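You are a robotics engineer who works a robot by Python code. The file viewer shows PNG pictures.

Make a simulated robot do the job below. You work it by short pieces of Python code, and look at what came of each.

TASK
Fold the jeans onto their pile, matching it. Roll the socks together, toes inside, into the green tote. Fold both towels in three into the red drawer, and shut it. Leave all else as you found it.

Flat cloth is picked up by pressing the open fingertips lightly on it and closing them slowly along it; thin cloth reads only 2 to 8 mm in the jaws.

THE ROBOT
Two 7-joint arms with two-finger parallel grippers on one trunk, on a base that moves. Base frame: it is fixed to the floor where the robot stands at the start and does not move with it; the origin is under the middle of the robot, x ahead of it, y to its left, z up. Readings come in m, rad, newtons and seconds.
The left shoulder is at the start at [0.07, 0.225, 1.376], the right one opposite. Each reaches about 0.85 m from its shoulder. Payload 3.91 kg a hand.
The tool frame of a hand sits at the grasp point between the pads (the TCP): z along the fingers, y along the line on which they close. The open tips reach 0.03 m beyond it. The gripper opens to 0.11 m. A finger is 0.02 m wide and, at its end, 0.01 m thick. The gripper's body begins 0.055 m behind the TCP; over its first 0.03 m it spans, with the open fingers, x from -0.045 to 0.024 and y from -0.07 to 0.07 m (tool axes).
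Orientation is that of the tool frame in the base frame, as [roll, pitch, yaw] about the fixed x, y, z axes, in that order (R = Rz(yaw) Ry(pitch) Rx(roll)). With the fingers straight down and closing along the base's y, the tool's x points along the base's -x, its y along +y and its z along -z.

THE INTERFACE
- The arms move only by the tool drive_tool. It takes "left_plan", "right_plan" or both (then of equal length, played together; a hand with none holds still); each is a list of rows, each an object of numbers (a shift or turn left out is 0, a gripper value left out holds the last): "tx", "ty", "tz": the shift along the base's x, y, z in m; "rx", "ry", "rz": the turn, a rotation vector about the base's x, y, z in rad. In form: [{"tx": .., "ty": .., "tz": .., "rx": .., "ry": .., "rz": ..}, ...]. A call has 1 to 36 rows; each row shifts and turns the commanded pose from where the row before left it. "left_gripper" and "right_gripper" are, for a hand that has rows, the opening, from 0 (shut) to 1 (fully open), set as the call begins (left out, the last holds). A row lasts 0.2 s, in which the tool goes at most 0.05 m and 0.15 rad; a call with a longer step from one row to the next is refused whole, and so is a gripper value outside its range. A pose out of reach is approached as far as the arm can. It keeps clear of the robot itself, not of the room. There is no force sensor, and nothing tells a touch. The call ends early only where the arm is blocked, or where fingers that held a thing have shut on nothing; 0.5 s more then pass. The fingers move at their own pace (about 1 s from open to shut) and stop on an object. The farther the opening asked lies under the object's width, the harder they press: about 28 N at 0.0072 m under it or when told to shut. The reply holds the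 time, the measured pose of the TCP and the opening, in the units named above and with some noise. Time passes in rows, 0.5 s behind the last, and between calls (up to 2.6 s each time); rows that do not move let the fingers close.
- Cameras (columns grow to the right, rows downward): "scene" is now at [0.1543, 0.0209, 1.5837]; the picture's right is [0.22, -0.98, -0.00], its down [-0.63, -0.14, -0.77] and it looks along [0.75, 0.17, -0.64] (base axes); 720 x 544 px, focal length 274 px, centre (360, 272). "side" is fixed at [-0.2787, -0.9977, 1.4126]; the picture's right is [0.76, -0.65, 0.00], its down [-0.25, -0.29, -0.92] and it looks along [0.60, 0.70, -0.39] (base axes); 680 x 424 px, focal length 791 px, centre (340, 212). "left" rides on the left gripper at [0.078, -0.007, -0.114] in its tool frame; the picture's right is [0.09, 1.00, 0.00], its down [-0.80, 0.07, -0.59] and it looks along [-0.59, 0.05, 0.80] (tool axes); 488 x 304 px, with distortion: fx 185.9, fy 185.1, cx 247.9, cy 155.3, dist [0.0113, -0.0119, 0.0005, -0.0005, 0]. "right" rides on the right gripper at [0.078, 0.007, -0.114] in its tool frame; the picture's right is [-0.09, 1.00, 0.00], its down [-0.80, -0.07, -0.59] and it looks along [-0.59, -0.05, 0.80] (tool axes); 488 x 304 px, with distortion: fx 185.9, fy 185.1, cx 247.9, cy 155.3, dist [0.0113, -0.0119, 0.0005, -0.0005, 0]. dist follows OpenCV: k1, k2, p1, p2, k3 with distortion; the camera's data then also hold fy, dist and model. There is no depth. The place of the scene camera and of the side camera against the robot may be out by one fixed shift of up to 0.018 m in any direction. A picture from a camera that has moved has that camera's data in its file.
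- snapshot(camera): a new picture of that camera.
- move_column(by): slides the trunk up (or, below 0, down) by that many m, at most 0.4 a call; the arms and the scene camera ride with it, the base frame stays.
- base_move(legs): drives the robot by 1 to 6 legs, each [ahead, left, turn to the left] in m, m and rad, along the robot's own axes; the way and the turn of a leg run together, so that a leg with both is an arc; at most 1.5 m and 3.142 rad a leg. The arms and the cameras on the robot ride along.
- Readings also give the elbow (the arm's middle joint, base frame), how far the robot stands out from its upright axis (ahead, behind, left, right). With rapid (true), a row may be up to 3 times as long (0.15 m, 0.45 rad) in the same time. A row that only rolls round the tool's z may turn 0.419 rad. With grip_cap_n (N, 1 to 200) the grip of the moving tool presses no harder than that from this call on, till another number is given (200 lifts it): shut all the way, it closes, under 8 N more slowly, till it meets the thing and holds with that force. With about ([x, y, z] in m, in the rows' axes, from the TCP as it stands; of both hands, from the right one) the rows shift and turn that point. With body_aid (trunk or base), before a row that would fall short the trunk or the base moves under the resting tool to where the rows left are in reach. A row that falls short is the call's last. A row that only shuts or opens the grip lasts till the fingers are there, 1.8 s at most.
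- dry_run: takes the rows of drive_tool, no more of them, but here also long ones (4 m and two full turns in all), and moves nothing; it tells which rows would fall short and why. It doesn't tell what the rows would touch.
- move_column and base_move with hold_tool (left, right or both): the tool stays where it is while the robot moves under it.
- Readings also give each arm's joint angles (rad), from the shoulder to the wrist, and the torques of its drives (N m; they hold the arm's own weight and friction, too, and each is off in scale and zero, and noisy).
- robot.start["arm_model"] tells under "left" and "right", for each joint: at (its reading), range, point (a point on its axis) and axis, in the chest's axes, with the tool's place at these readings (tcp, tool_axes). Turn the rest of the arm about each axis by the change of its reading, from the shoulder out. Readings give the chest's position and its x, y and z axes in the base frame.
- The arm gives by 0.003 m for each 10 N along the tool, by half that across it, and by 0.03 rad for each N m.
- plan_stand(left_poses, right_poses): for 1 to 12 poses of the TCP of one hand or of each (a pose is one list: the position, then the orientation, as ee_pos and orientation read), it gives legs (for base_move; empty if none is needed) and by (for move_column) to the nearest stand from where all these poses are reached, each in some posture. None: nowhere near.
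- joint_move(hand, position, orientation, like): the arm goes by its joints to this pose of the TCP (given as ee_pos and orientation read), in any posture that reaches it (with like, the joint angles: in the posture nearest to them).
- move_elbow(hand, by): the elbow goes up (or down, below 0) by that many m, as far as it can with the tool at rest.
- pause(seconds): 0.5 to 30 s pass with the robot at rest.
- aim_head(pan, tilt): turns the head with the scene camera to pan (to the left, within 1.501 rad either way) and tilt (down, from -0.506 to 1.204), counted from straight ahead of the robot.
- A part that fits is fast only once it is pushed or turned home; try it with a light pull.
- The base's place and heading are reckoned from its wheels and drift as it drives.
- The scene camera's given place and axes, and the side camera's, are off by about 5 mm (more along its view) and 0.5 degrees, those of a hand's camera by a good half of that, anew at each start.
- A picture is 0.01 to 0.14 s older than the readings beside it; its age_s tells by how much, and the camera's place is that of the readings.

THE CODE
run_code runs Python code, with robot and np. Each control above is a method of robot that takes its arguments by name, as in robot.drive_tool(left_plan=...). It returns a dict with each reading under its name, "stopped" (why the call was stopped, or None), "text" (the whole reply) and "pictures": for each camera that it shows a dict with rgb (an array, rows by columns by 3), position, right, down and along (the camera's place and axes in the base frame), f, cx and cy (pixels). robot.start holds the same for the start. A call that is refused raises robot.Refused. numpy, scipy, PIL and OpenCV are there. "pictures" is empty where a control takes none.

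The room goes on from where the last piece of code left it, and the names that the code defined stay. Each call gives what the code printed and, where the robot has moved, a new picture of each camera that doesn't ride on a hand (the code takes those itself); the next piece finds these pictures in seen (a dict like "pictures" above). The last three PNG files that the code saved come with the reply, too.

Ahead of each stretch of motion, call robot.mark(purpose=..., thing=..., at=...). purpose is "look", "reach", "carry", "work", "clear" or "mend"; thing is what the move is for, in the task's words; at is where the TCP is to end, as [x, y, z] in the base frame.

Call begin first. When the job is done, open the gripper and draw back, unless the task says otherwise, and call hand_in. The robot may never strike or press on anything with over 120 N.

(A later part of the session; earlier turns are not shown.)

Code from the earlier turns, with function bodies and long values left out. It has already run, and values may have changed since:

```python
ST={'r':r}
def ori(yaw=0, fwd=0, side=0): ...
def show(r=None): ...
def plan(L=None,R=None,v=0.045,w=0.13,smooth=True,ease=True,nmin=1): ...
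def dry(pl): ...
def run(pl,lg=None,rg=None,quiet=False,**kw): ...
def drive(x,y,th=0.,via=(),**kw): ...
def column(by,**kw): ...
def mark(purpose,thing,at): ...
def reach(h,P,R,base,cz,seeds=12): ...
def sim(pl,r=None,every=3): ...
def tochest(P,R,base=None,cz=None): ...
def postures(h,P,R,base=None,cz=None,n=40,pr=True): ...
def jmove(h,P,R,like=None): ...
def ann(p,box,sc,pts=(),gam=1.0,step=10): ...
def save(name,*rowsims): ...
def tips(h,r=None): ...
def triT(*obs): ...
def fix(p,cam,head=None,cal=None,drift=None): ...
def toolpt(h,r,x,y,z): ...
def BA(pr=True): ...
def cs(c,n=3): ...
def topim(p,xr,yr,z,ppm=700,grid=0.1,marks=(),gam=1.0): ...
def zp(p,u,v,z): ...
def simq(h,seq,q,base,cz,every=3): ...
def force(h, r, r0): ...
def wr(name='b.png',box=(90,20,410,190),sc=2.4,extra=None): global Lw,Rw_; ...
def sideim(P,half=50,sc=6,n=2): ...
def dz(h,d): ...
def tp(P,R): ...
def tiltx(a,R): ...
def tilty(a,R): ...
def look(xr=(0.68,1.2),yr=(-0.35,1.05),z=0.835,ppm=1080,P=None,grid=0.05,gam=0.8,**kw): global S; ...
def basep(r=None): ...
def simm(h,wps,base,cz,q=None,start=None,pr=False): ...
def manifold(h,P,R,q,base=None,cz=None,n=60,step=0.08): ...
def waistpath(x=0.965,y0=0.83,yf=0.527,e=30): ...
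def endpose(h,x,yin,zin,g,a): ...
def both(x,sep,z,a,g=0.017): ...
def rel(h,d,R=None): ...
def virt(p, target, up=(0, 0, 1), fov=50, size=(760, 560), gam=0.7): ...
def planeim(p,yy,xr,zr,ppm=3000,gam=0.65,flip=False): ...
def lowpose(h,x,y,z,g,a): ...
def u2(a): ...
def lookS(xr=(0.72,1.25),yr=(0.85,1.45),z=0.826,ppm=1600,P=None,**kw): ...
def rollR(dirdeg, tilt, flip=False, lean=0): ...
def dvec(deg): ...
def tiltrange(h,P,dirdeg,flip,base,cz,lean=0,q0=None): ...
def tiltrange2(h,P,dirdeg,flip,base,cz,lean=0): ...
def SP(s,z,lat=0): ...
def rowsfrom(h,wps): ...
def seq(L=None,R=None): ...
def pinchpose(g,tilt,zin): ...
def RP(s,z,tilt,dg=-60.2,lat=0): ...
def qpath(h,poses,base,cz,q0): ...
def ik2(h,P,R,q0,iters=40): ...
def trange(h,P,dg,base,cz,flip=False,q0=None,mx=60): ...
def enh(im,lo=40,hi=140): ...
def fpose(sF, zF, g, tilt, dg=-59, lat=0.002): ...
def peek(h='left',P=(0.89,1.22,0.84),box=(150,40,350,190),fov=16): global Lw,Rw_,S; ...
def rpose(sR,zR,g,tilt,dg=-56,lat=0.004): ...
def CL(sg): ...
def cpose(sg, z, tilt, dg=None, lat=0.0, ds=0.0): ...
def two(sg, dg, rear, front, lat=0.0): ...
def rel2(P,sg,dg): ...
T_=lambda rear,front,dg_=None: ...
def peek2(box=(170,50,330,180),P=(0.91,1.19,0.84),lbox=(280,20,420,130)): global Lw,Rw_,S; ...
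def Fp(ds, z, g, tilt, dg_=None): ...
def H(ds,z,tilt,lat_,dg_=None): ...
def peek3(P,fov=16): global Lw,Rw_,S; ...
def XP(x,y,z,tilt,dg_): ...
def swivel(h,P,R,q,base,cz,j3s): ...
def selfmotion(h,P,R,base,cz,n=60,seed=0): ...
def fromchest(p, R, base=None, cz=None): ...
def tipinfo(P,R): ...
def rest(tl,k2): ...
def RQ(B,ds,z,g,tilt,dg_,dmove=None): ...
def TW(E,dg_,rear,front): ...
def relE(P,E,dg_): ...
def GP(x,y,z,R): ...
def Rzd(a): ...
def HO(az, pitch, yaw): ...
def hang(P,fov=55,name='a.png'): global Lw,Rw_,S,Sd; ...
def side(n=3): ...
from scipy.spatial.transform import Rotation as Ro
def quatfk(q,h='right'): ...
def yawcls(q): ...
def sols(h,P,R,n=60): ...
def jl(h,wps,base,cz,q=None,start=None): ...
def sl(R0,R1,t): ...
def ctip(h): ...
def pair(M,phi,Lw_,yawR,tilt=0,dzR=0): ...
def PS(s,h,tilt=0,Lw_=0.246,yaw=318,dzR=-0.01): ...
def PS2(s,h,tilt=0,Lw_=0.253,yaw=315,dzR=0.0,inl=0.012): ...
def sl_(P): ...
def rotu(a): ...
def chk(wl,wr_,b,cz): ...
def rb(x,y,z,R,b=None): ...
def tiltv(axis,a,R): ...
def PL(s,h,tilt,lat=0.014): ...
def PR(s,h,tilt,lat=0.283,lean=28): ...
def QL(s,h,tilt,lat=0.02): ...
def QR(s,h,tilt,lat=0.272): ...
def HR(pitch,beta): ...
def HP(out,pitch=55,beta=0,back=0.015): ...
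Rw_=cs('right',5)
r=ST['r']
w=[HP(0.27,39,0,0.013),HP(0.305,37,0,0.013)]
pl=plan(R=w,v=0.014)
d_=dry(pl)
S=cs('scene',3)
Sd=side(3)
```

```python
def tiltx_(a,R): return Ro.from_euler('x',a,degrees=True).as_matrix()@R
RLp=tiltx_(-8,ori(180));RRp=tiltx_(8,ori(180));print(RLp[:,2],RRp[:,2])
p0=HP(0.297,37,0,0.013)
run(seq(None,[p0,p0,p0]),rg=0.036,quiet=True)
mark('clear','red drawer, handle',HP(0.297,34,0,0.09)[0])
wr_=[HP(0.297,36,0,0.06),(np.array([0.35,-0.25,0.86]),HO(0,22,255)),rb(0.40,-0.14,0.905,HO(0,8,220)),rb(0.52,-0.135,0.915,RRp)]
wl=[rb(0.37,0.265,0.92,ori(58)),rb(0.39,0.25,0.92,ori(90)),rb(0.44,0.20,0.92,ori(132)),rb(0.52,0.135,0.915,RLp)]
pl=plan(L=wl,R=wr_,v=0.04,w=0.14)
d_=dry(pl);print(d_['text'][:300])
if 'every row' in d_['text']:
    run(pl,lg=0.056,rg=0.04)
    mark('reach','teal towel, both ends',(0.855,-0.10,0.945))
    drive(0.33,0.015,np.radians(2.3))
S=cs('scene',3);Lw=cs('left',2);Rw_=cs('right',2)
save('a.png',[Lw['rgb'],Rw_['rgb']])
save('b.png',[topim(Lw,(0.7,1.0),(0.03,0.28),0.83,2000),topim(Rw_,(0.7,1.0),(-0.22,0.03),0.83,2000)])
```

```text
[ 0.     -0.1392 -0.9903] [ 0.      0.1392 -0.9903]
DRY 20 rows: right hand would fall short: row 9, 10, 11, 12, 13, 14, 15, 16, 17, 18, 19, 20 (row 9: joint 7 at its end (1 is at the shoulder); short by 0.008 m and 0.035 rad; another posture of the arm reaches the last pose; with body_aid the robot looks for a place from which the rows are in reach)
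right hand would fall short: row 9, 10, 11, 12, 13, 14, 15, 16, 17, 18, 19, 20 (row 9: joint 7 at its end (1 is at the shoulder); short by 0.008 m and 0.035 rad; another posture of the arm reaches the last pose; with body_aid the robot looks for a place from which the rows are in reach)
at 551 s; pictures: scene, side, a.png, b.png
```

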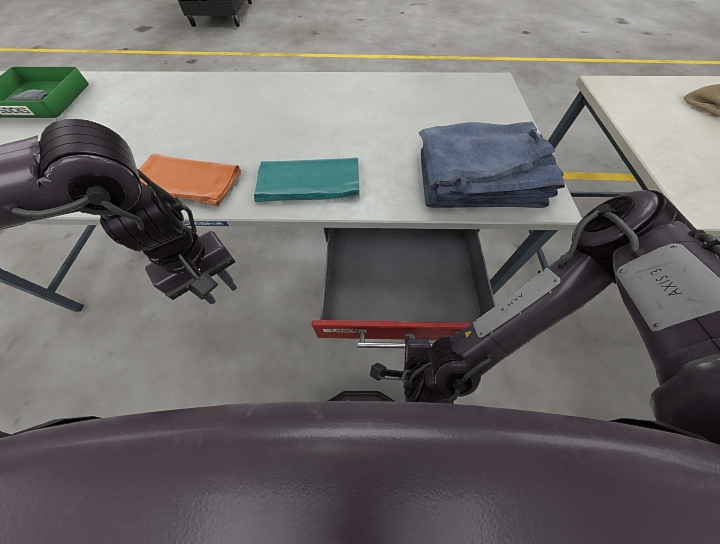

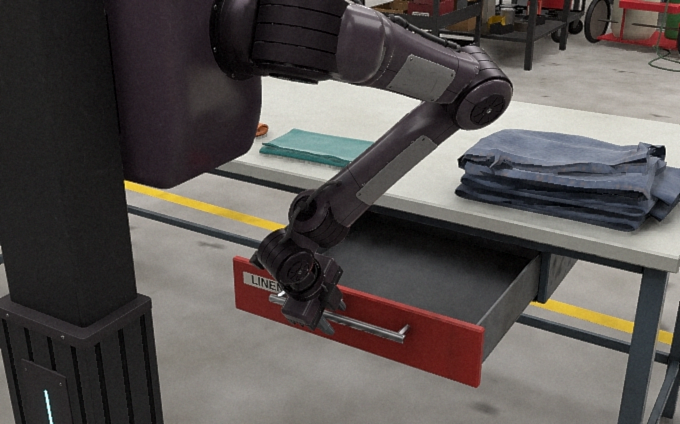

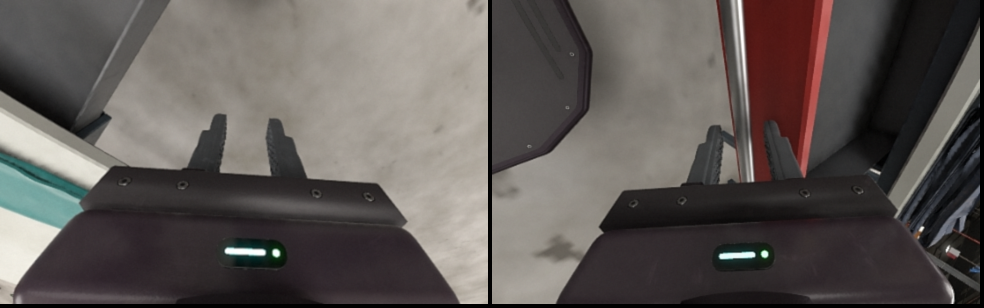

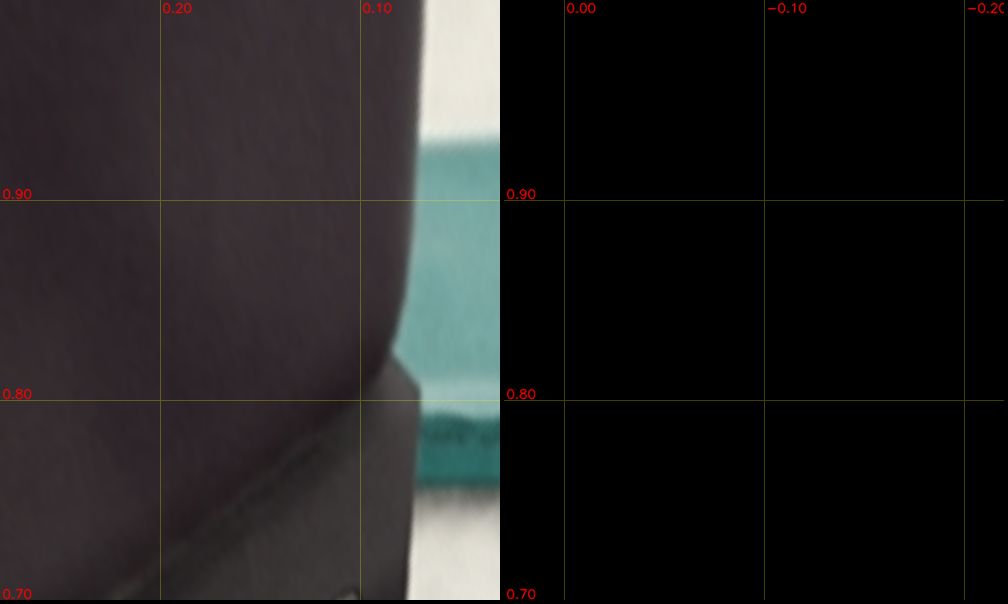

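```python
show()
cands=[[HP(0.297,33,0,0.06),(np.array([0.37,-0.25,0.85]),HO(0,15,245)),rb(0.42,-0.14,0.905,HO(0,4,212)),rb(0.52,-0.135,0.915,RRp)],
       [HP(0.297,30,0,0.06),(np.array([0.385,-0.24,0.83]),HO(0,14,255)),rb(0.42,-0.13,0.89,HO(0,2,220)),rb(0.52,-0.135,0.915,RRp)],
       [HP(0.297,33,0,0.06),(np.array([0.38,-0.22,0.84]),HO(-20,18,250)),rb(0.44,-0.11,0.895,HO(0,4,215)),rb(0.52,-0.135,0.915,RRp)]]
for c in cands:
    pl=plan(L=wl,R=c,v=0.04,w=0.14)
    d_=dry(pl);print(d_['text'][:150])
    chk([],c,tuple(basep()),1.238)
```

```text
t 550.7 stopped None base [ 0.0746 -0.1184 -0.0053] chest z 1.2383
  left [0.4363 0.1488 0.9485] err [ 0.2802  0.6492 -1.    ] aerr 0.002 open 0.0337 z [-0.0018 -0.001  -1.    ] y [-0.6396  0.7687  0.0004]
     q [1.798, 1.208, -1.918, 2.234, -1.414, -0.021, -3.002] tau [9.15, -2.91, 6.72, -0.5, 0.13, 0.16, -0.08] elb [0.2698 0.3784 1.26  ]
  right [ 0.3696 -0.2416  0.7327] err [0.3971 0.0107 0.3177] aerr 0.007 open 0.0356 z [ 0.6046 -0.0176 -0.7963] y [ 0.7961 -0.0198  0.6049]
     q [1.237, 0.4, -2.546, 2.03, -0.225, -1.339, -2.039] tau [11.7, 1.71, 2.4, 5.37, 0.28, -0.38, -0.02] elb [ 0.4023 -0.4525  1.131 ]
DRY 20 rows: every row is in reach
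every row is in reach
right 0 [ 1.2   0.52 -2.33  2.18 -0.74 -1.34 -1.76] 0.0048
right 1 [ 1.21  0.74 -1.81  2.32 -1.39 -0.77 -1.15] 0.0002
right 2 [ 1.62  0.72 -1.77  2.   -1.39 -0.1  -0.85] 0.0002
right 3 [ 1.58  0.62 -1.69  1.54 -1.35  0.1  -0.65] 0.0002
DRY 20 rows: every row is in reach
every row is in reach
right 0 [ 1.19  0.56 -2.27  2.18 -0.81 -1.27 -1.75] 0.0048
right 1 [ 1.08  0.72 -1.69  2.2  -1.38 -0.8  -1.45] 0.0002
right 2 [ 1.57  0.67 -1.76  1.94 -1.39 -0.1  -1.  ] 0.0001
right 3 [ 1.55  0.63 -1.65  1.53 -1.37  0.08 -0.66] 0.0002
DRY 20 rows: right hand would fall short: row 10, 11, 12, 13, 14, 15, 16, 17, 18, 19 (row 10: the arm would meet the robot's body; short by 0.03 m and 0.105 rad; another posture of the arm reaches the last pose; with body_aid the robot looks for a place from which the rows are in reach)
right hand would fall short: row 10, 11, 12, 13, 14, 15, 16, 17, 18, 19 (row 10: the arm would meet the robot's body; short by 0.03 m and 0.105 rad; a
right 0 [ 1.2   0.52 -2.33  2.18 -0.74 -1.34 -1.76] 0.0048
right 1 [-0.31  0.15 -0.36  2.21 -1.21 -1.76 -2.79] 0.0002
right 2 [ 0.02 -0.26 -0.06  1.97 -0.81 -1.93 -2.92] 0.0454
right 3 [ 0.32 -0.21  0.02  1.7  -0.18 -1.93 -2.92] 0.0454
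at 551 s; pictures: scene, side
```

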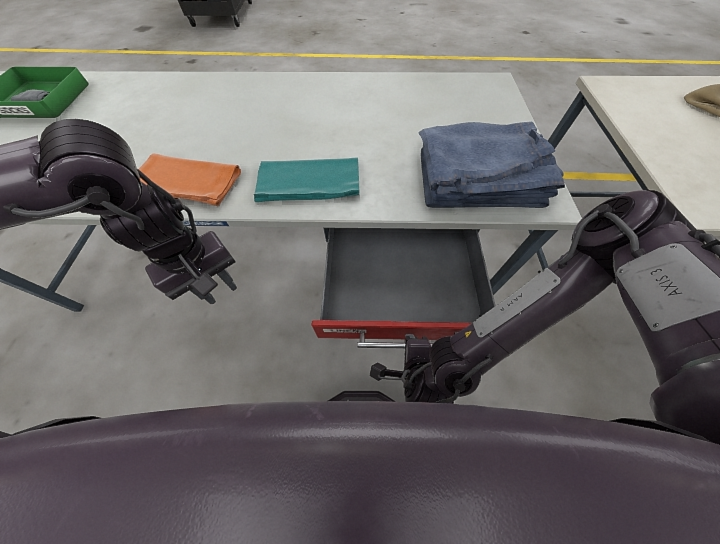

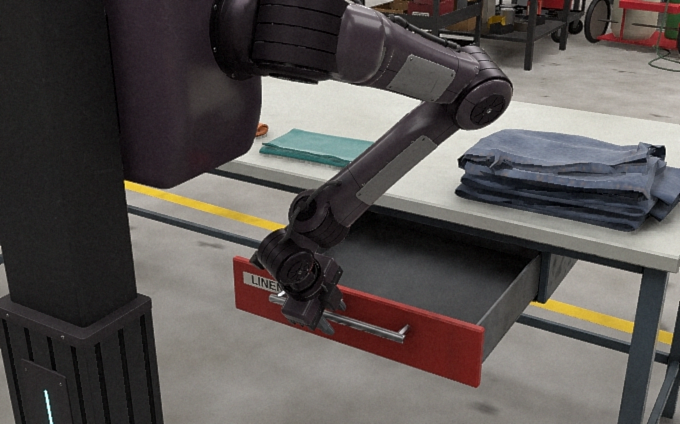

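```python
c=[HP(0.297,30,0,0.06),(np.array([0.385,-0.262,0.85]),HO(30,12,250)),rb(0.43,-0.155,0.905,HO(70,8,215)),rb(0.52,-0.135,0.915,RRp)]
pl=plan(L=wl,R=c,v=0.04,w=0.14)
d_=dry(pl);print(d_['text'][:150])
chk([],c,tuple(basep()),1.238)
if 'every row' in d_['text']:
    run(pl,lg=0.056,rg=0.04)
    q=ST['r']['right_joint angles']
    if q[2]<-1 and ST['r']['stopped'] is None:
        mark('reach','teal towel, both ends',(0.855,-0.10,0.945))
        drive(0.33,0.015,np.radians(2.3))
S=cs('scene',3);Lw=cs('left',2);Rw_=cs('right',2)
save('a.png',[Lw['rgb'],Rw_['rgb']])
save('b.png',[topim(Lw,(0.7,1.0),(0.03,0.28),0.83,2000),topim(Rw_,(0.7,1.0),(-0.22,0.03),0.83,2000)])
```

```text
DRY 20 rows: every row is in reach
every row is in reach
right 0 [ 1.19  0.56 -2.27  2.18 -0.81 -1.27 -1.75] 0.0048
right 1 [ 1.33  0.92 -1.88  2.3  -1.1  -0.59 -1.54] 0.0001
right 2 [ 1.52  0.87 -1.65  1.98 -1.33 -0.06 -1.08] 0.0002
right 3 [ 1.53  0.63 -1.62  1.53 -1.39  0.06 -0.67] 0.0001
t 555.4 stopped None base [ 0.0766 -0.1198 -0.0053] chest z 1.2371
  left [0.5958 0.0175 0.9446] err [ 0.483  -0.5508 -0.108 ] aerr 0.007 open 0.0557 z [-0.006  -0.1351 -0.9908] y [-0.0069 -0.9908  0.1352]
     q [1.738, 0.607, -1.904, 1.592, -1.216, 0.209, -0.576] tau [16.57, -0.18, 8.09, -1.69, 0.4, 0.1, -0.14] elb [0.4013 0.2598 1.274 ]
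  right [ 0.5943 -0.2614  0.9447] err [ 0.4912 -1.1009 -0.008 ] aerr 0.003 open 0.0396 z [ 0.0005  0.1362 -0.9907] y [-0.0036 -0.9907 -0.1362]
     q [1.716, 0.614, -1.869, 1.593, -1.236, 0.183, -0.581] tau [19.2, 0.6, 7.39, -0.19, 0.11, 0.17, -0.13] elb [ 0.3967 -0.5038  1.268 ]
t 558.4 stopped None base [0.3314 0.0171 0.0361] chest z 1.2371
  left [0.8441 0.1763 0.9444] err [0. 0. 0.] aerr 0.000 open 0.0557 z [ 0.0044 -0.1371 -0.9905] y [ 0.0321 -0.99    0.1372]
     q [1.738, 0.614, -1.904, 1.6, -1.211, 0.202, -0.576] tau [16.42, -0.29, 8.2, -1.48, 0.32, 0.07, -0.01] elb [0.6382 0.4109 1.274 ]
  right [ 0.8546 -0.1031  0.944 ] err [0. 0. 0.] aerr 0.000 open 0.0396 z [-0.0052  0.1361 -0.9907] y [ 0.038  -0.99   -0.1362]
     q [1.714, 0.614, -1.869, 1.592, -1.236, 0.183, -0.583] tau [19.91, 1.34, 7.56, 0.39, 0.07, 0.06, -0.05] elb [ 0.6676 -0.3536  1.268 ]
at 558 s; pictures: scene, side, a.png, b.png
```

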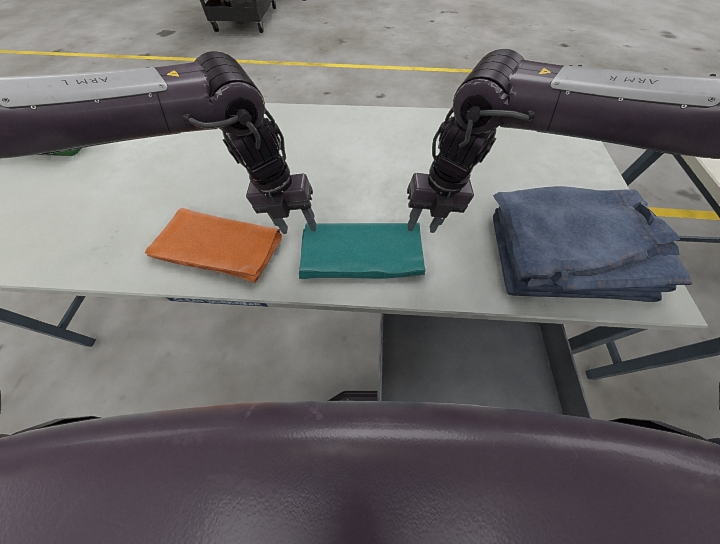

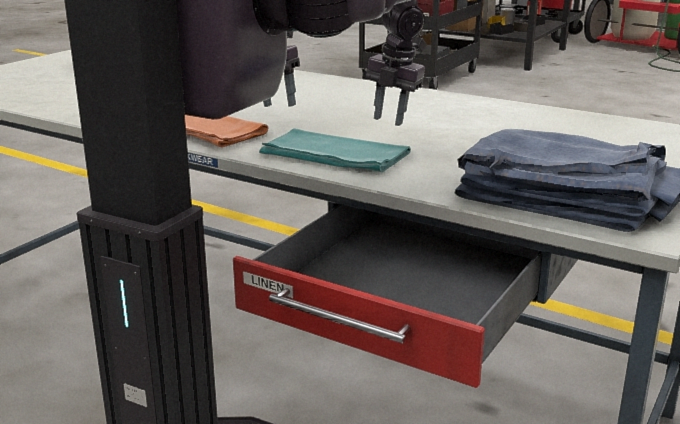

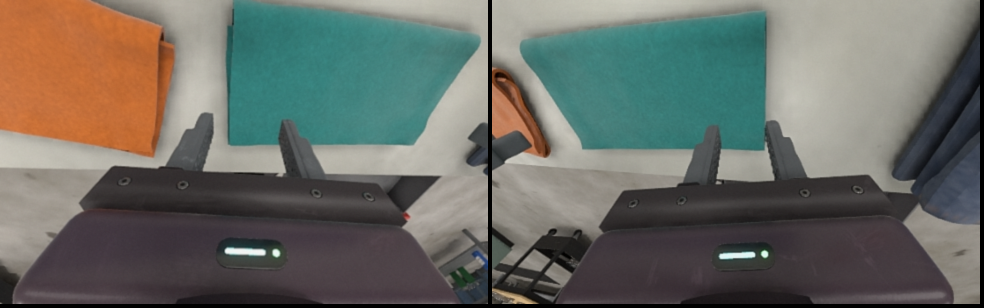

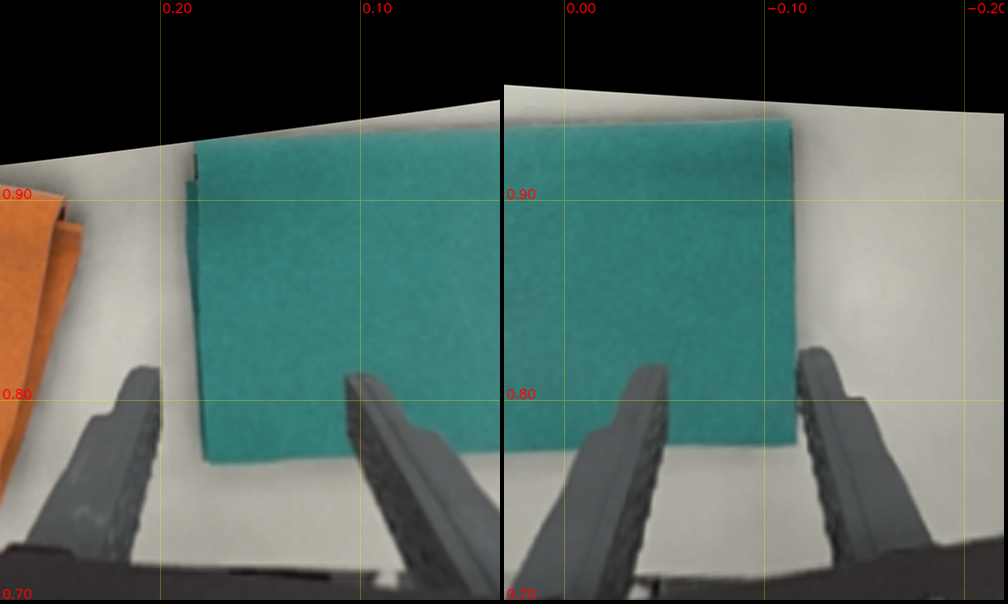

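```python
def EP(E,ang,side_,so,si,zo,zi,tilt=None,Z=0.8215):
    # ang: heading of the bundle's short axis (deg); side_ +1 = left end, -1 = right end
    v=np.array([-np.sin(np.radians(ang)),np.cos(np.radians(ang)),0]); din=-side_*v
    g=si-so
    t=np.arcsin((zi-zo)/(g+0.01)) if tilt is None else np.radians(tilt)
    zc=zi-g/2*np.sin(t)
    P=np.array([E[0],E[1],Z+zc])+din*(so+si)/2
    R=Ro.from_euler('z',ang,degrees=True).as_matrix()@tiltx_(-side_*np.degrees(t),ori(180))
    return tp(P,R)
EL=np.array([0.849,0.181]);ER=np.array([0.859,-0.115]);ang=2.0
a0=[EP(EL,ang,1,-0.010,0.046,0.025,0.034),EP(EL,ang,1,-0.010,0.046,-0.0005,0.0085)]
b0_=[EP(ER,ang,-1,-0.008,0.048,0.025,0.034),EP(ER,ang,-1,-0.008,0.048,-0.0005,0.0085)]
pl=plan(L=a0,R=b0_,v=0.018)
d_=dry(pl);print(d_['text'][:150])
if 'every row' in d_['text']: run(pl,lg=0.056,rg=0.056)
print([np.round(t,4) for t in tips('left')],[np.round(t,4) for t in tips('right')])
Lw=cs('left',2);Rw_=cs('right',2);Sd=side(2)
save('a.png',[ann(Lw,(150,20,350,190),3,step=20,gam=0.6),ann(Rw_,(150,20,350,190),3,step=20,gam=0.6)])
save('c.png',[ann(Sd,(240,80,450,190),4,step=20,gam=0.7)])
```

```text
DRY 6 rows: every row is in reach
every row is in reach
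t 560.1 stopped None base [0.331  0.017  0.0361] chest z 1.2372
  left [0.8496 0.1667 0.8569] err [ 0.0765 -0.3666  0.9984] aerr 0.004 open 0.0557 z [ 0.0045 -0.1391 -0.9903] y [ 0.0321 -0.9898  0.1391]
     q [1.566, 0.532, -1.957, 1.463, -1.07, 0.115, -0.628] tau [15.62, -0.01, 7.1, -0.86, 0.32, 0.08, -0.08] elb [0.6543 0.3899 1.229 ]
  right [ 0.8582 -0.0992  0.8569] err [-0.2769 -0.0501  0.9984] aerr 0.004 open 0.0557 z [-0.0032  0.1361 -0.9907] y [ 0.0383 -0.9899 -0.1362]
     q [1.548, 0.55, -1.927, 1.466, -1.091, 0.096, -0.644] tau [18.63, 1.52, 6.69, 1.2, 0.01, 0.12, -0.05] elb [ 0.6774 -0.3366  1.224 ]
[array([0.8388, 0.1898, 0.8233]), array([0.8406, 0.1347, 0.8311]), array([0.8588, 0.1904, 0.8233]), array([0.8606, 0.1353, 0.8311])] [array([ 0.847 , -0.0679,  0.831 ]), array([ 0.8491, -0.123 ,  0.8234]), array([ 0.867 , -0.0671,  0.831 ]), array([ 0.8691, -0.1223,  0.8234])]
at 560 s; pictures: scene, side, a.png, c.png
```

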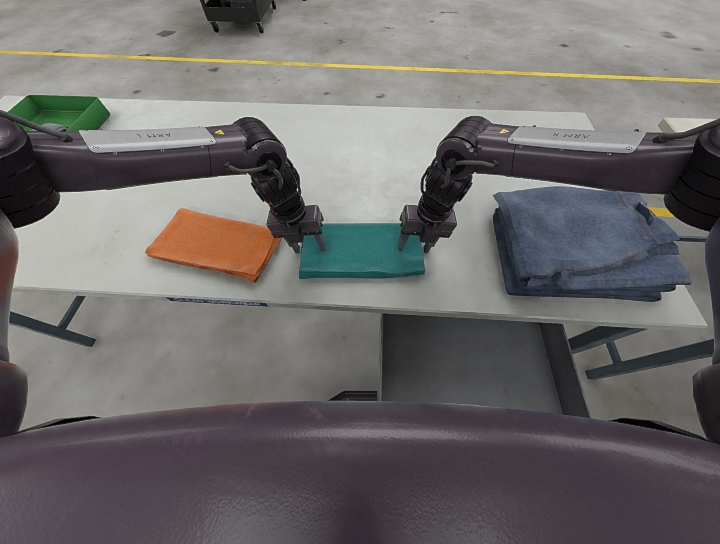

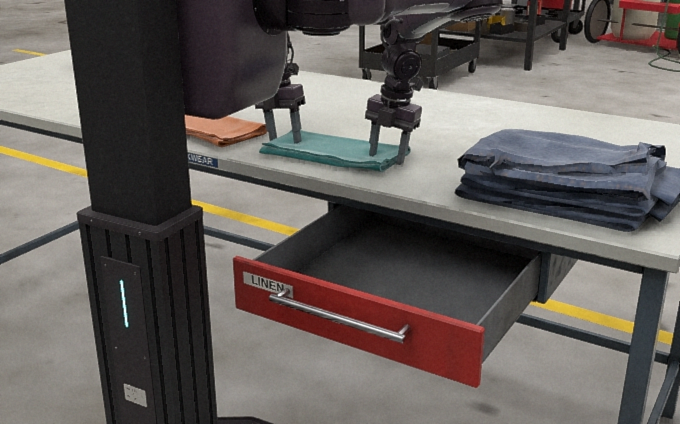

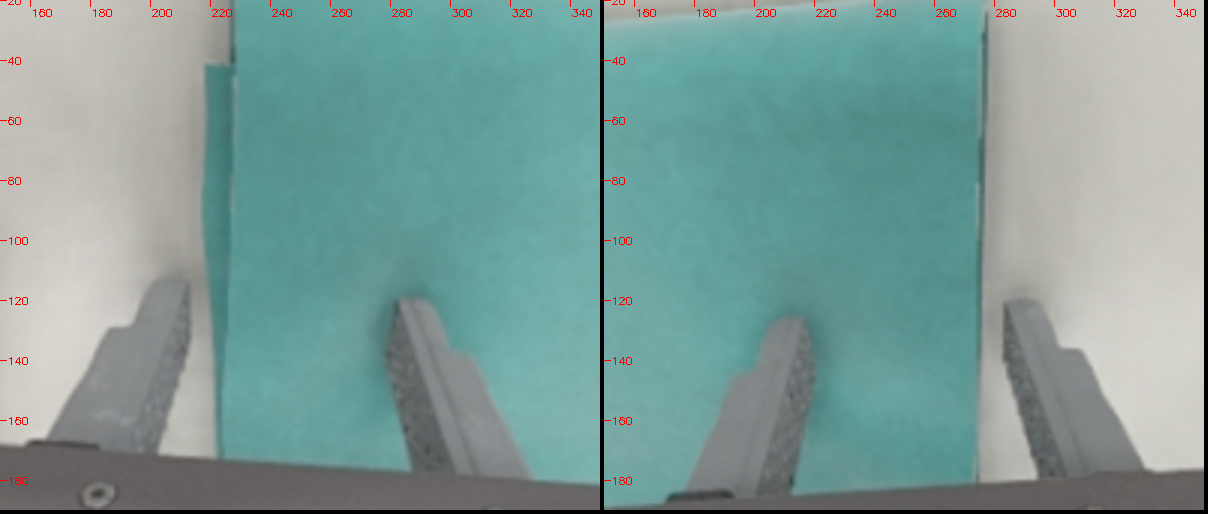

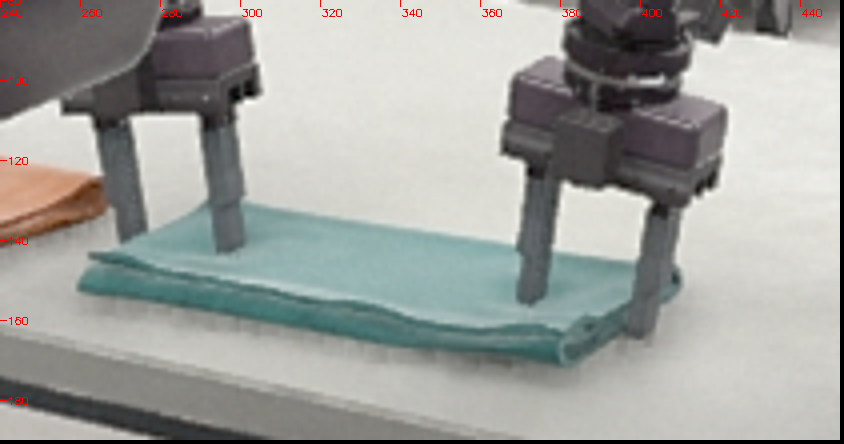

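```python
def closeseq(E,ang,side_,so0,si,zi0=0.0085,zi1=0.007,g1=0.016):
    out=[]
    for t in (0.25,0.5,0.75,1,1,1):
        so=so0+(si-g1-so0)*t
        out.append(EP(E,ang,side_,so,si,-0.0005+0.002*t,zi0+(zi1-zi0)*t))
    return out
Ls=closeseq(EL,ang,1,-0.010,0.046);Rs=closeseq(ER,ang,-1,-0.008,0.048)
pl=seq(Ls,Rs)
run(pl,lg=0,rg=0,grip_cap_n=22)
Lw=cs('left',2);Rw_=cs('right',2);Sd=side(2)
save('a.png',[ann(Lw,(150,20,350,190),3,step=20,gam=0.6),ann(Rw_,(150,20,350,190),3,step=20,gam=0.6)])
save('c.png',[ann(Sd,(240,80,450,190),4,step=20,gam=0.7)])
```

```text
t 561.7 stopped None base [0.3305 0.0168 0.0361] chest z 1.2372
  left [0.8501 0.1492 0.8575] err [-0.0318 -0.1823  1.3712] aerr 0.005 open 0.0121 z [ 0.0027 -0.211  -0.9775] y [ 0.0315 -0.977   0.211 ]
     q [1.541, 0.539, -1.925, 1.461, -1.028, 0.141, -0.634] tau [15.61, 0.47, 6.75, -0.5, 0.4, 0.16, -0.11] elb [0.6529 0.3924 1.222 ]
  right [ 0.858  -0.0808  0.8575] err [0.1641 0.6077 1.3712] aerr 0.002 open 0.0139 z [-0.0092  0.2108 -0.9775] y [ 0.0332 -0.9769 -0.211 ]
     q [1.522, 0.555, -1.894, 1.463, -1.049, 0.122, -0.646] tau [18.74, 1.31, 6.08, 0.45, 0.01, 0.01, -0.03] elb [ 0.6771 -0.3376  1.218 ]
at 562 s; pictures: scene, side, a.png, c.png
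```

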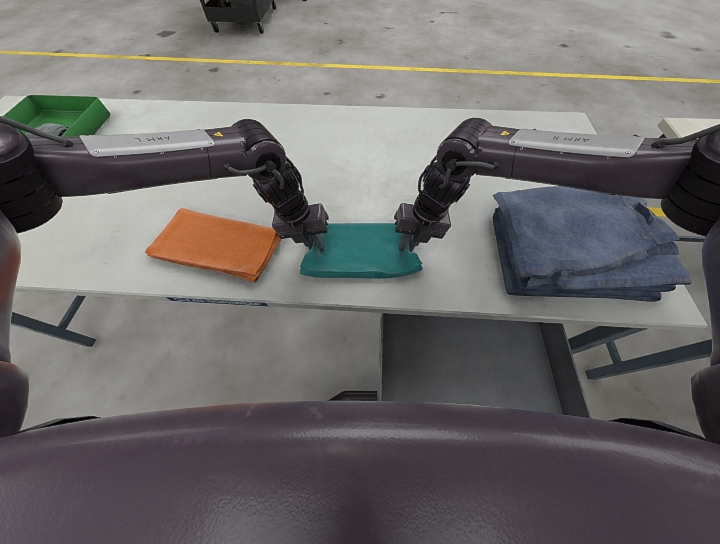

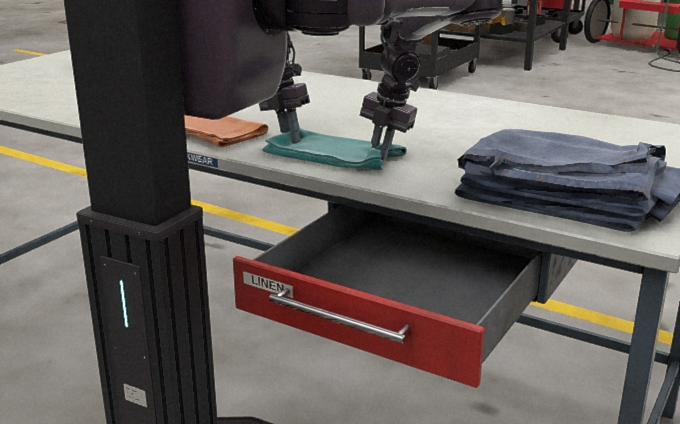

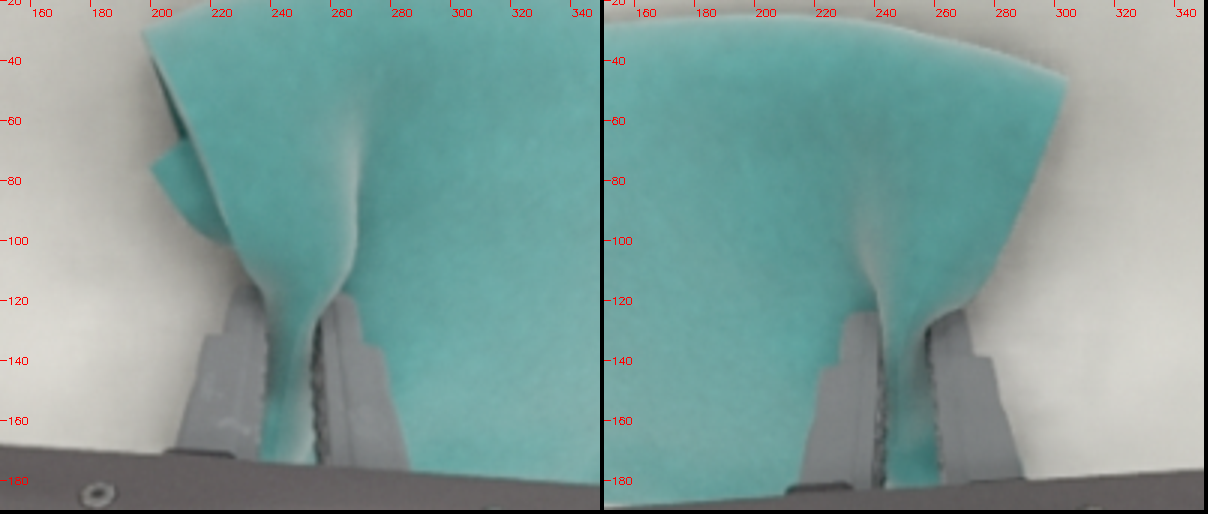

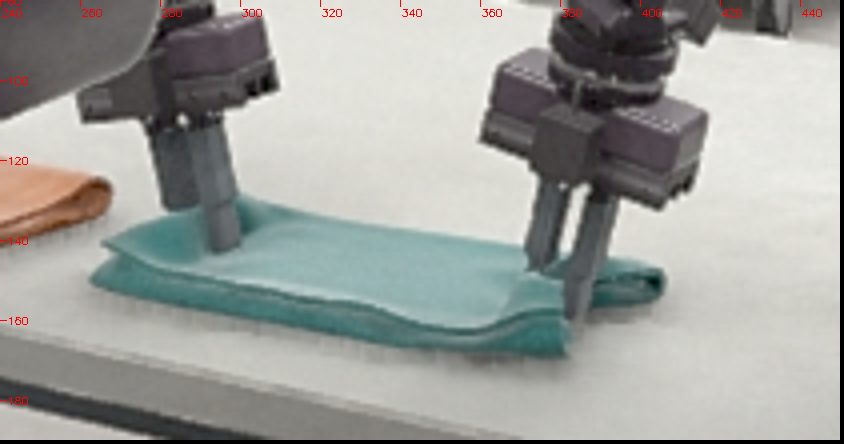

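```python
def CP(cx,cy,z,ang,half,tilt):
    v=np.array([-np.sin(np.radians(ang)),np.cos(np.radians(ang)),0]);Rz_=Ro.from_euler('z',ang,degrees=True).as_matrix()
    c=np.array([cx,cy,z])
    return tp(c+half*v,Rz_@tiltx_(-tilt,ori(180))),tp(c-half*v,Rz_@tiltx_(tilt,ori(180)))
cl,cr=ctip('left'),ctip('right');print(cl,cr);cm=(cl+cr)/2;half0=np.linalg.norm(cl-cr)/2;print(cm,half0)
ps=[CP(cm[0],cm[1],cm[2]+0.003,ang,half0,12),CP(cm[0],cm[1],cm[2]+0.03,ang,half0-0.003,12),CP(cm[0]-0.03,cm[1]-0.003,0.895,ang,half0-0.005,12),CP(0.745,0.028,0.92,ang,half0-0.005,12)]
mark('carry','teal towel to the red drawer',ps[-1][1][0])
run(seq([ps[0][0]]*3,[ps[0][1]]*3),lg=0,rg=0,grip_cap_n=22,quiet=True)
print(ST['r']['left_opening'],ST['r']['right_opening'])
pl=plan(L=[p[0] for p in ps[1:]],R=[p[1] for p in ps[1:]],v=0.022)
d_=dry(pl);print(d_['text'][:150])
if 'every row' in d_['text']: run(pl)
Lw=cs('left',2);Rw_=cs('right',2);Sd=side(2);S=cs('scene',2)
save('a.png',[Lw['rgb'],Rw_['rgb']])
save('c.png',[ann(Sd,(200,40,450,190),4,step=20,gam=0.7)])
```

```text
[0.8503 0.143  0.8268] [ 0.8576 -0.075   0.8268]
[0.854  0.034  0.8268] 0.10908446951412278
0.0112 0.0114
DRY 10 rows: every row is in reach
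every row is in reach
t 565.8 stopped None base [0.3304 0.017  0.0361] chest z 1.2372
  left [0.7411 0.1378 0.9499] err [-0.088  -0.4547  0.5556] aerr 0.001 open 0.011 z [ 0.0076 -0.2079 -0.9781] y [ 0.0356 -0.9775  0.2081]
     q [1.696, 0.768, -1.813, 2.03, -1.19, 0.073, -0.311] tau [13.28, -0.68, 7.79, -0.79, 0.43, 0.08, -0.09] elb [0.6118 0.4471 1.261 ]
  right [ 0.7482 -0.0812  0.9499] err [-0.6154  1.0928  0.5556] aerr 0.004 open 0.0108 z [-0.01    0.2059 -0.9785] y [ 0.033  -0.978  -0.2061]
     q [1.672, 0.794, -1.784, 2.033, -1.215, 0.068, -0.33] tau [15.44, 0.65, 7.15, 0.43, 0.12, 0.09, -0.04] elb [ 0.638  -0.3974  1.256 ]
at 566 s; pictures: scene, side, a.png, c.png
```

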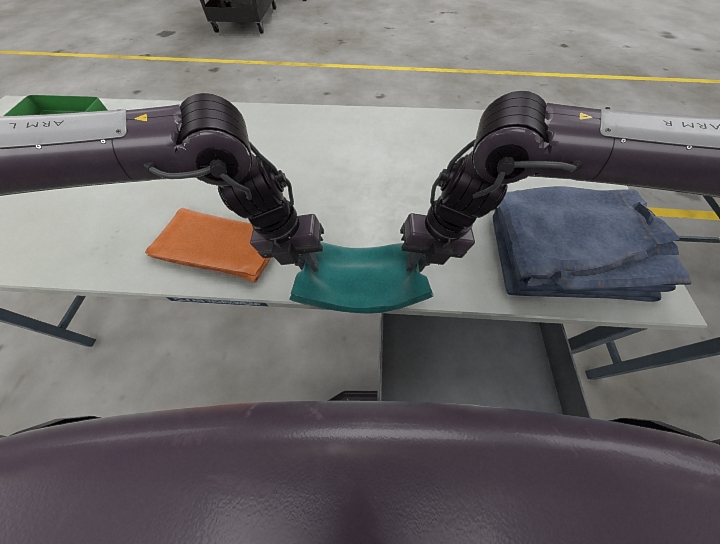

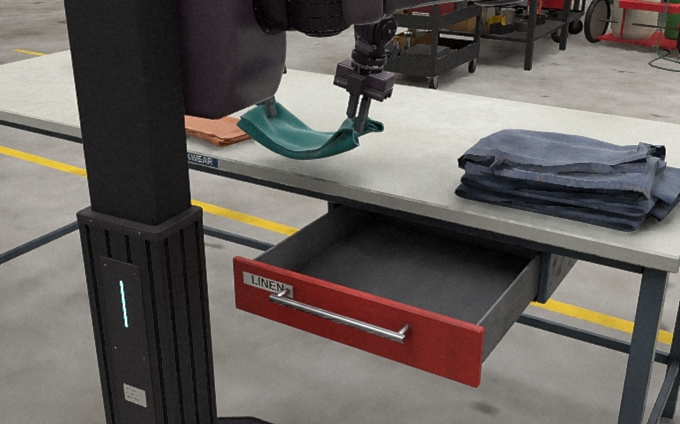

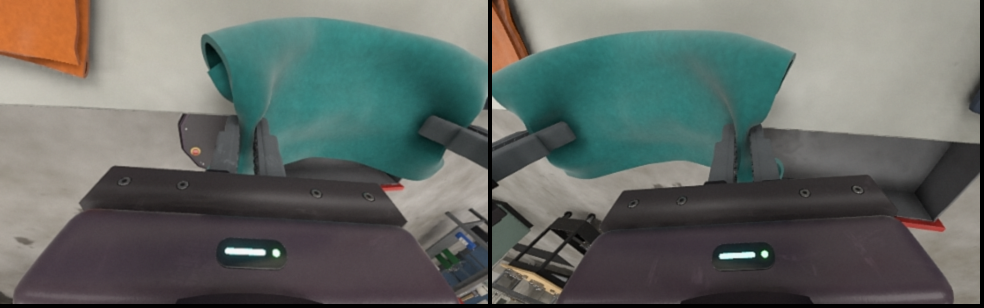

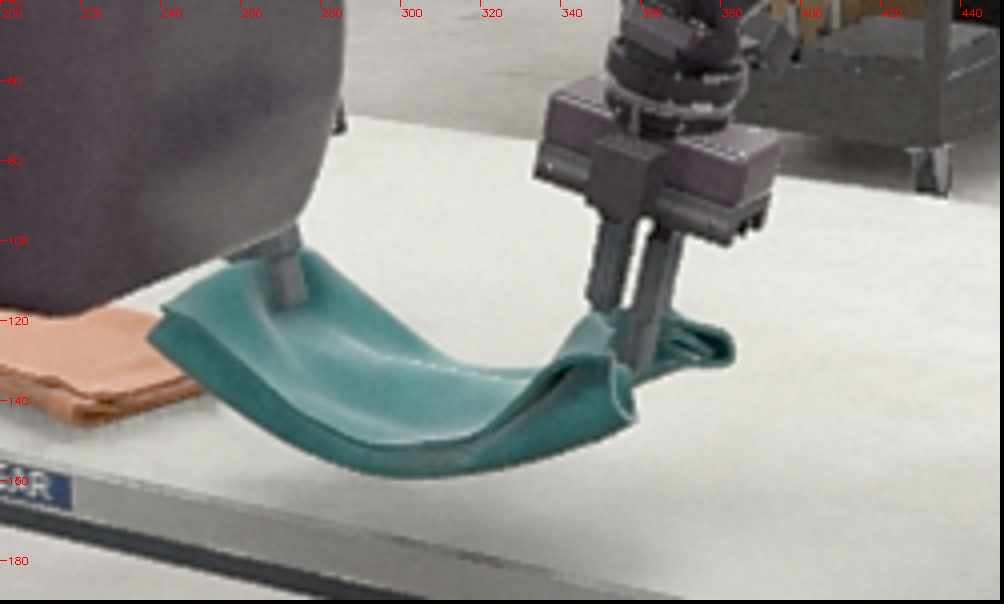

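```python
mark('carry','teal towel to the red drawer',(0.555,-0.36,0.95))
drive(0.14,-0.238,np.radians(-1.2))
Lw=cs('left',2);Rw_=cs('right',2);Sd=side(2);S=cs('scene',3)
save('a.png',[Lw['rgb'],Rw_['rgb']])
save('b.png',[topim(S,(0.35,0.8),(-0.55,0.05),0.745,1500)])
save('c.png',[topim(Lw,(0.35,0.8),(-0.25,0.05),0.745,1500),topim(Rw_,(0.35,0.8),(-0.55,-0.25),0.745,1500)])
```

```text
t 568.8 stopped None base [ 0.139  -0.2388 -0.0279] chest z 1.2372
  left [ 0.5567 -0.1441  0.9494] err [0. 0. 0.] aerr 0.000 open 0.011 z [-0.0051 -0.208  -0.9781] y [-0.0241 -0.9778  0.2081]
     q [1.695, 0.77, -1.813, 2.03, -1.19, 0.072, -0.309] tau [13.04, -1.03, 7.84, -1.01, 0.48, 0.18, -0.19] elb [0.447  0.1727 1.261 ]
  right [ 0.5499 -0.3635  0.9499] err [0. 0. 0.] aerr 0.000 open 0.0106 z [ 0.004   0.208  -0.9781] y [-0.0284 -0.9777 -0.2081]
     q [1.672, 0.794, -1.785, 2.033, -1.215, 0.068, -0.332] tau [15.54, 0.72, 7.01, 0.57, 0.19, 0.16, -0.04] elb [ 0.4194 -0.6716  1.256 ]
at 569 s; pictures: scene, side, a.png, b.png, c.png
```

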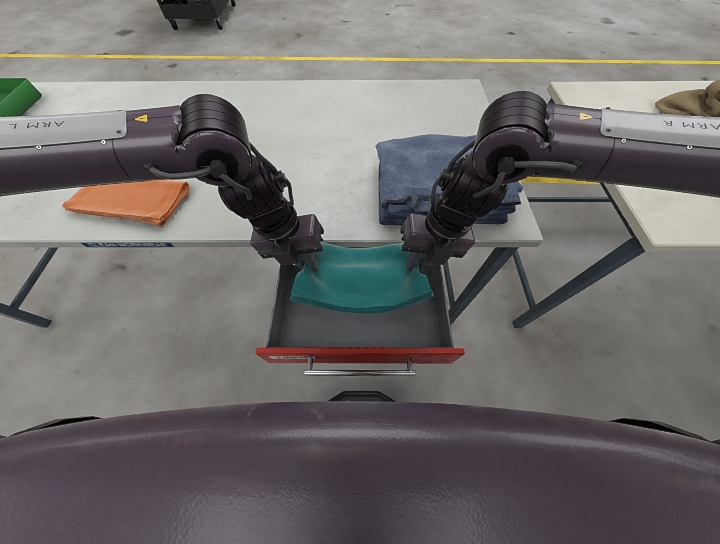

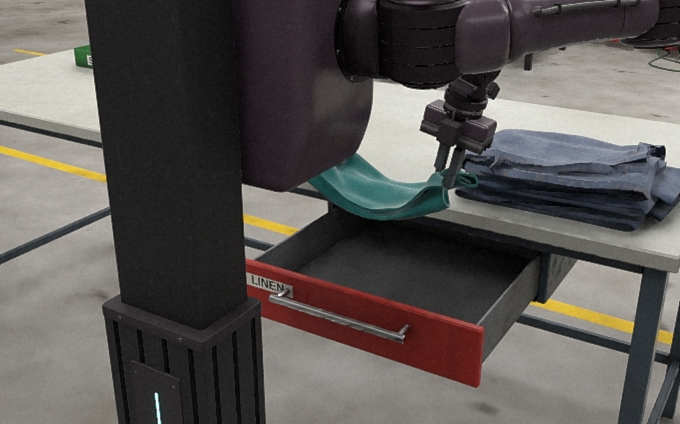

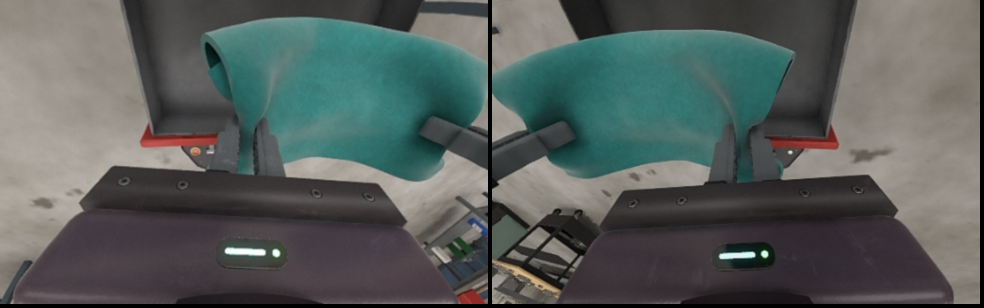

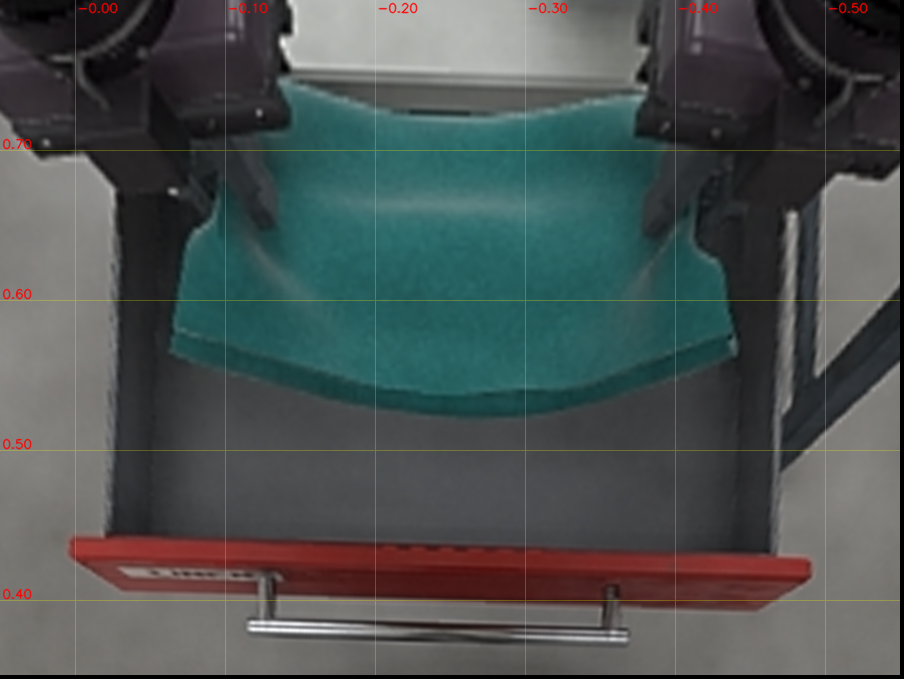

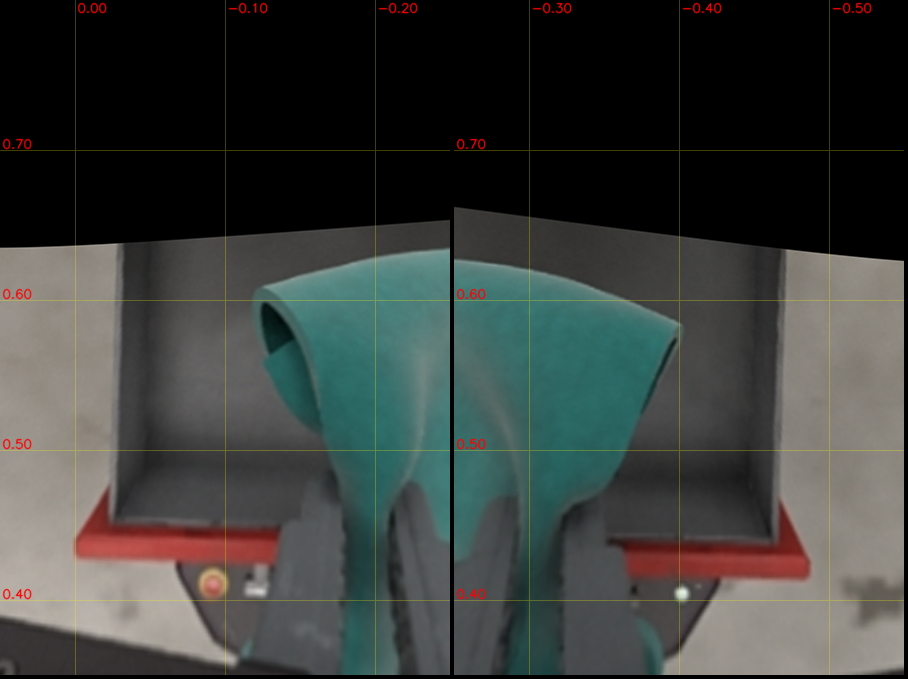

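```python
ang=-1.5;cx,cy=0.555,-0.248
ps=[CP(cx,cy,0.84,ang,half0-0.005,11),CP(cx,cy,0.73,ang,half0-0.005,10),CP(cx,cy,0.695,ang,half0-0.002,10),CP(cx,cy,0.669,ang,half0+0.001,10)]
pl=plan(L=[p[0] for p in ps],R=[p[1] for p in ps],v=0.028)
d_=dry(pl);print(d_['text'][:150])
mark('carry','teal towel into the red drawer',ps[-1][1][0])
if 'every row' in d_['text']: run(pl)
Lw=cs('left',2);Rw_=cs('right',2);Sd=side(2);S=cs('scene',3)
save('a.png',[ann(Lw,(0,0,488,200),2,step=40,gam=0.6)],[ann(Rw_,(0,0,488,200),2,step=40,gam=0.6)])
save('b.png',[ann(S,(240,220,480,390),4,step=20,gam=0.6)])
```

```text
DRY 12 rows: every row is in reach
every row is in reach
t 572.2 stopped None base [ 0.1393 -0.2386 -0.0278] chest z 1.2373
  left [ 0.558  -0.1322  0.6989] err [-0.055   0.541   0.3558] aerr 0.008 open 0.011 z [-0.0015 -0.1806 -0.9836] y [-0.0248 -0.9832  0.1806]
     q [1.22, 0.559, -2.051, 1.524, -0.733, -0.164, -0.656] tau [13.97, 1.37, 5.81, 0.82, -0.06, 0.05, -0.12] elb [0.4629 0.1207 1.138 ]
  right [ 0.5515 -0.3626  0.6987] err [-0.5208  0.6776  0.1558] aerr 0.004 open 0.0108 z [ 0.007   0.1755 -0.9844] y [-0.0278 -0.9841 -0.1757]
     q [1.201, 0.546, -2.023, 1.513, -0.757, -0.178, -0.66] tau [16.58, 2.92, 5.04, 2.45, -0.2, -0.02, -0.07] elb [ 0.4427 -0.6127  1.133 ]
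at 572 s; pictures: scene, side, a.png, b.png
```

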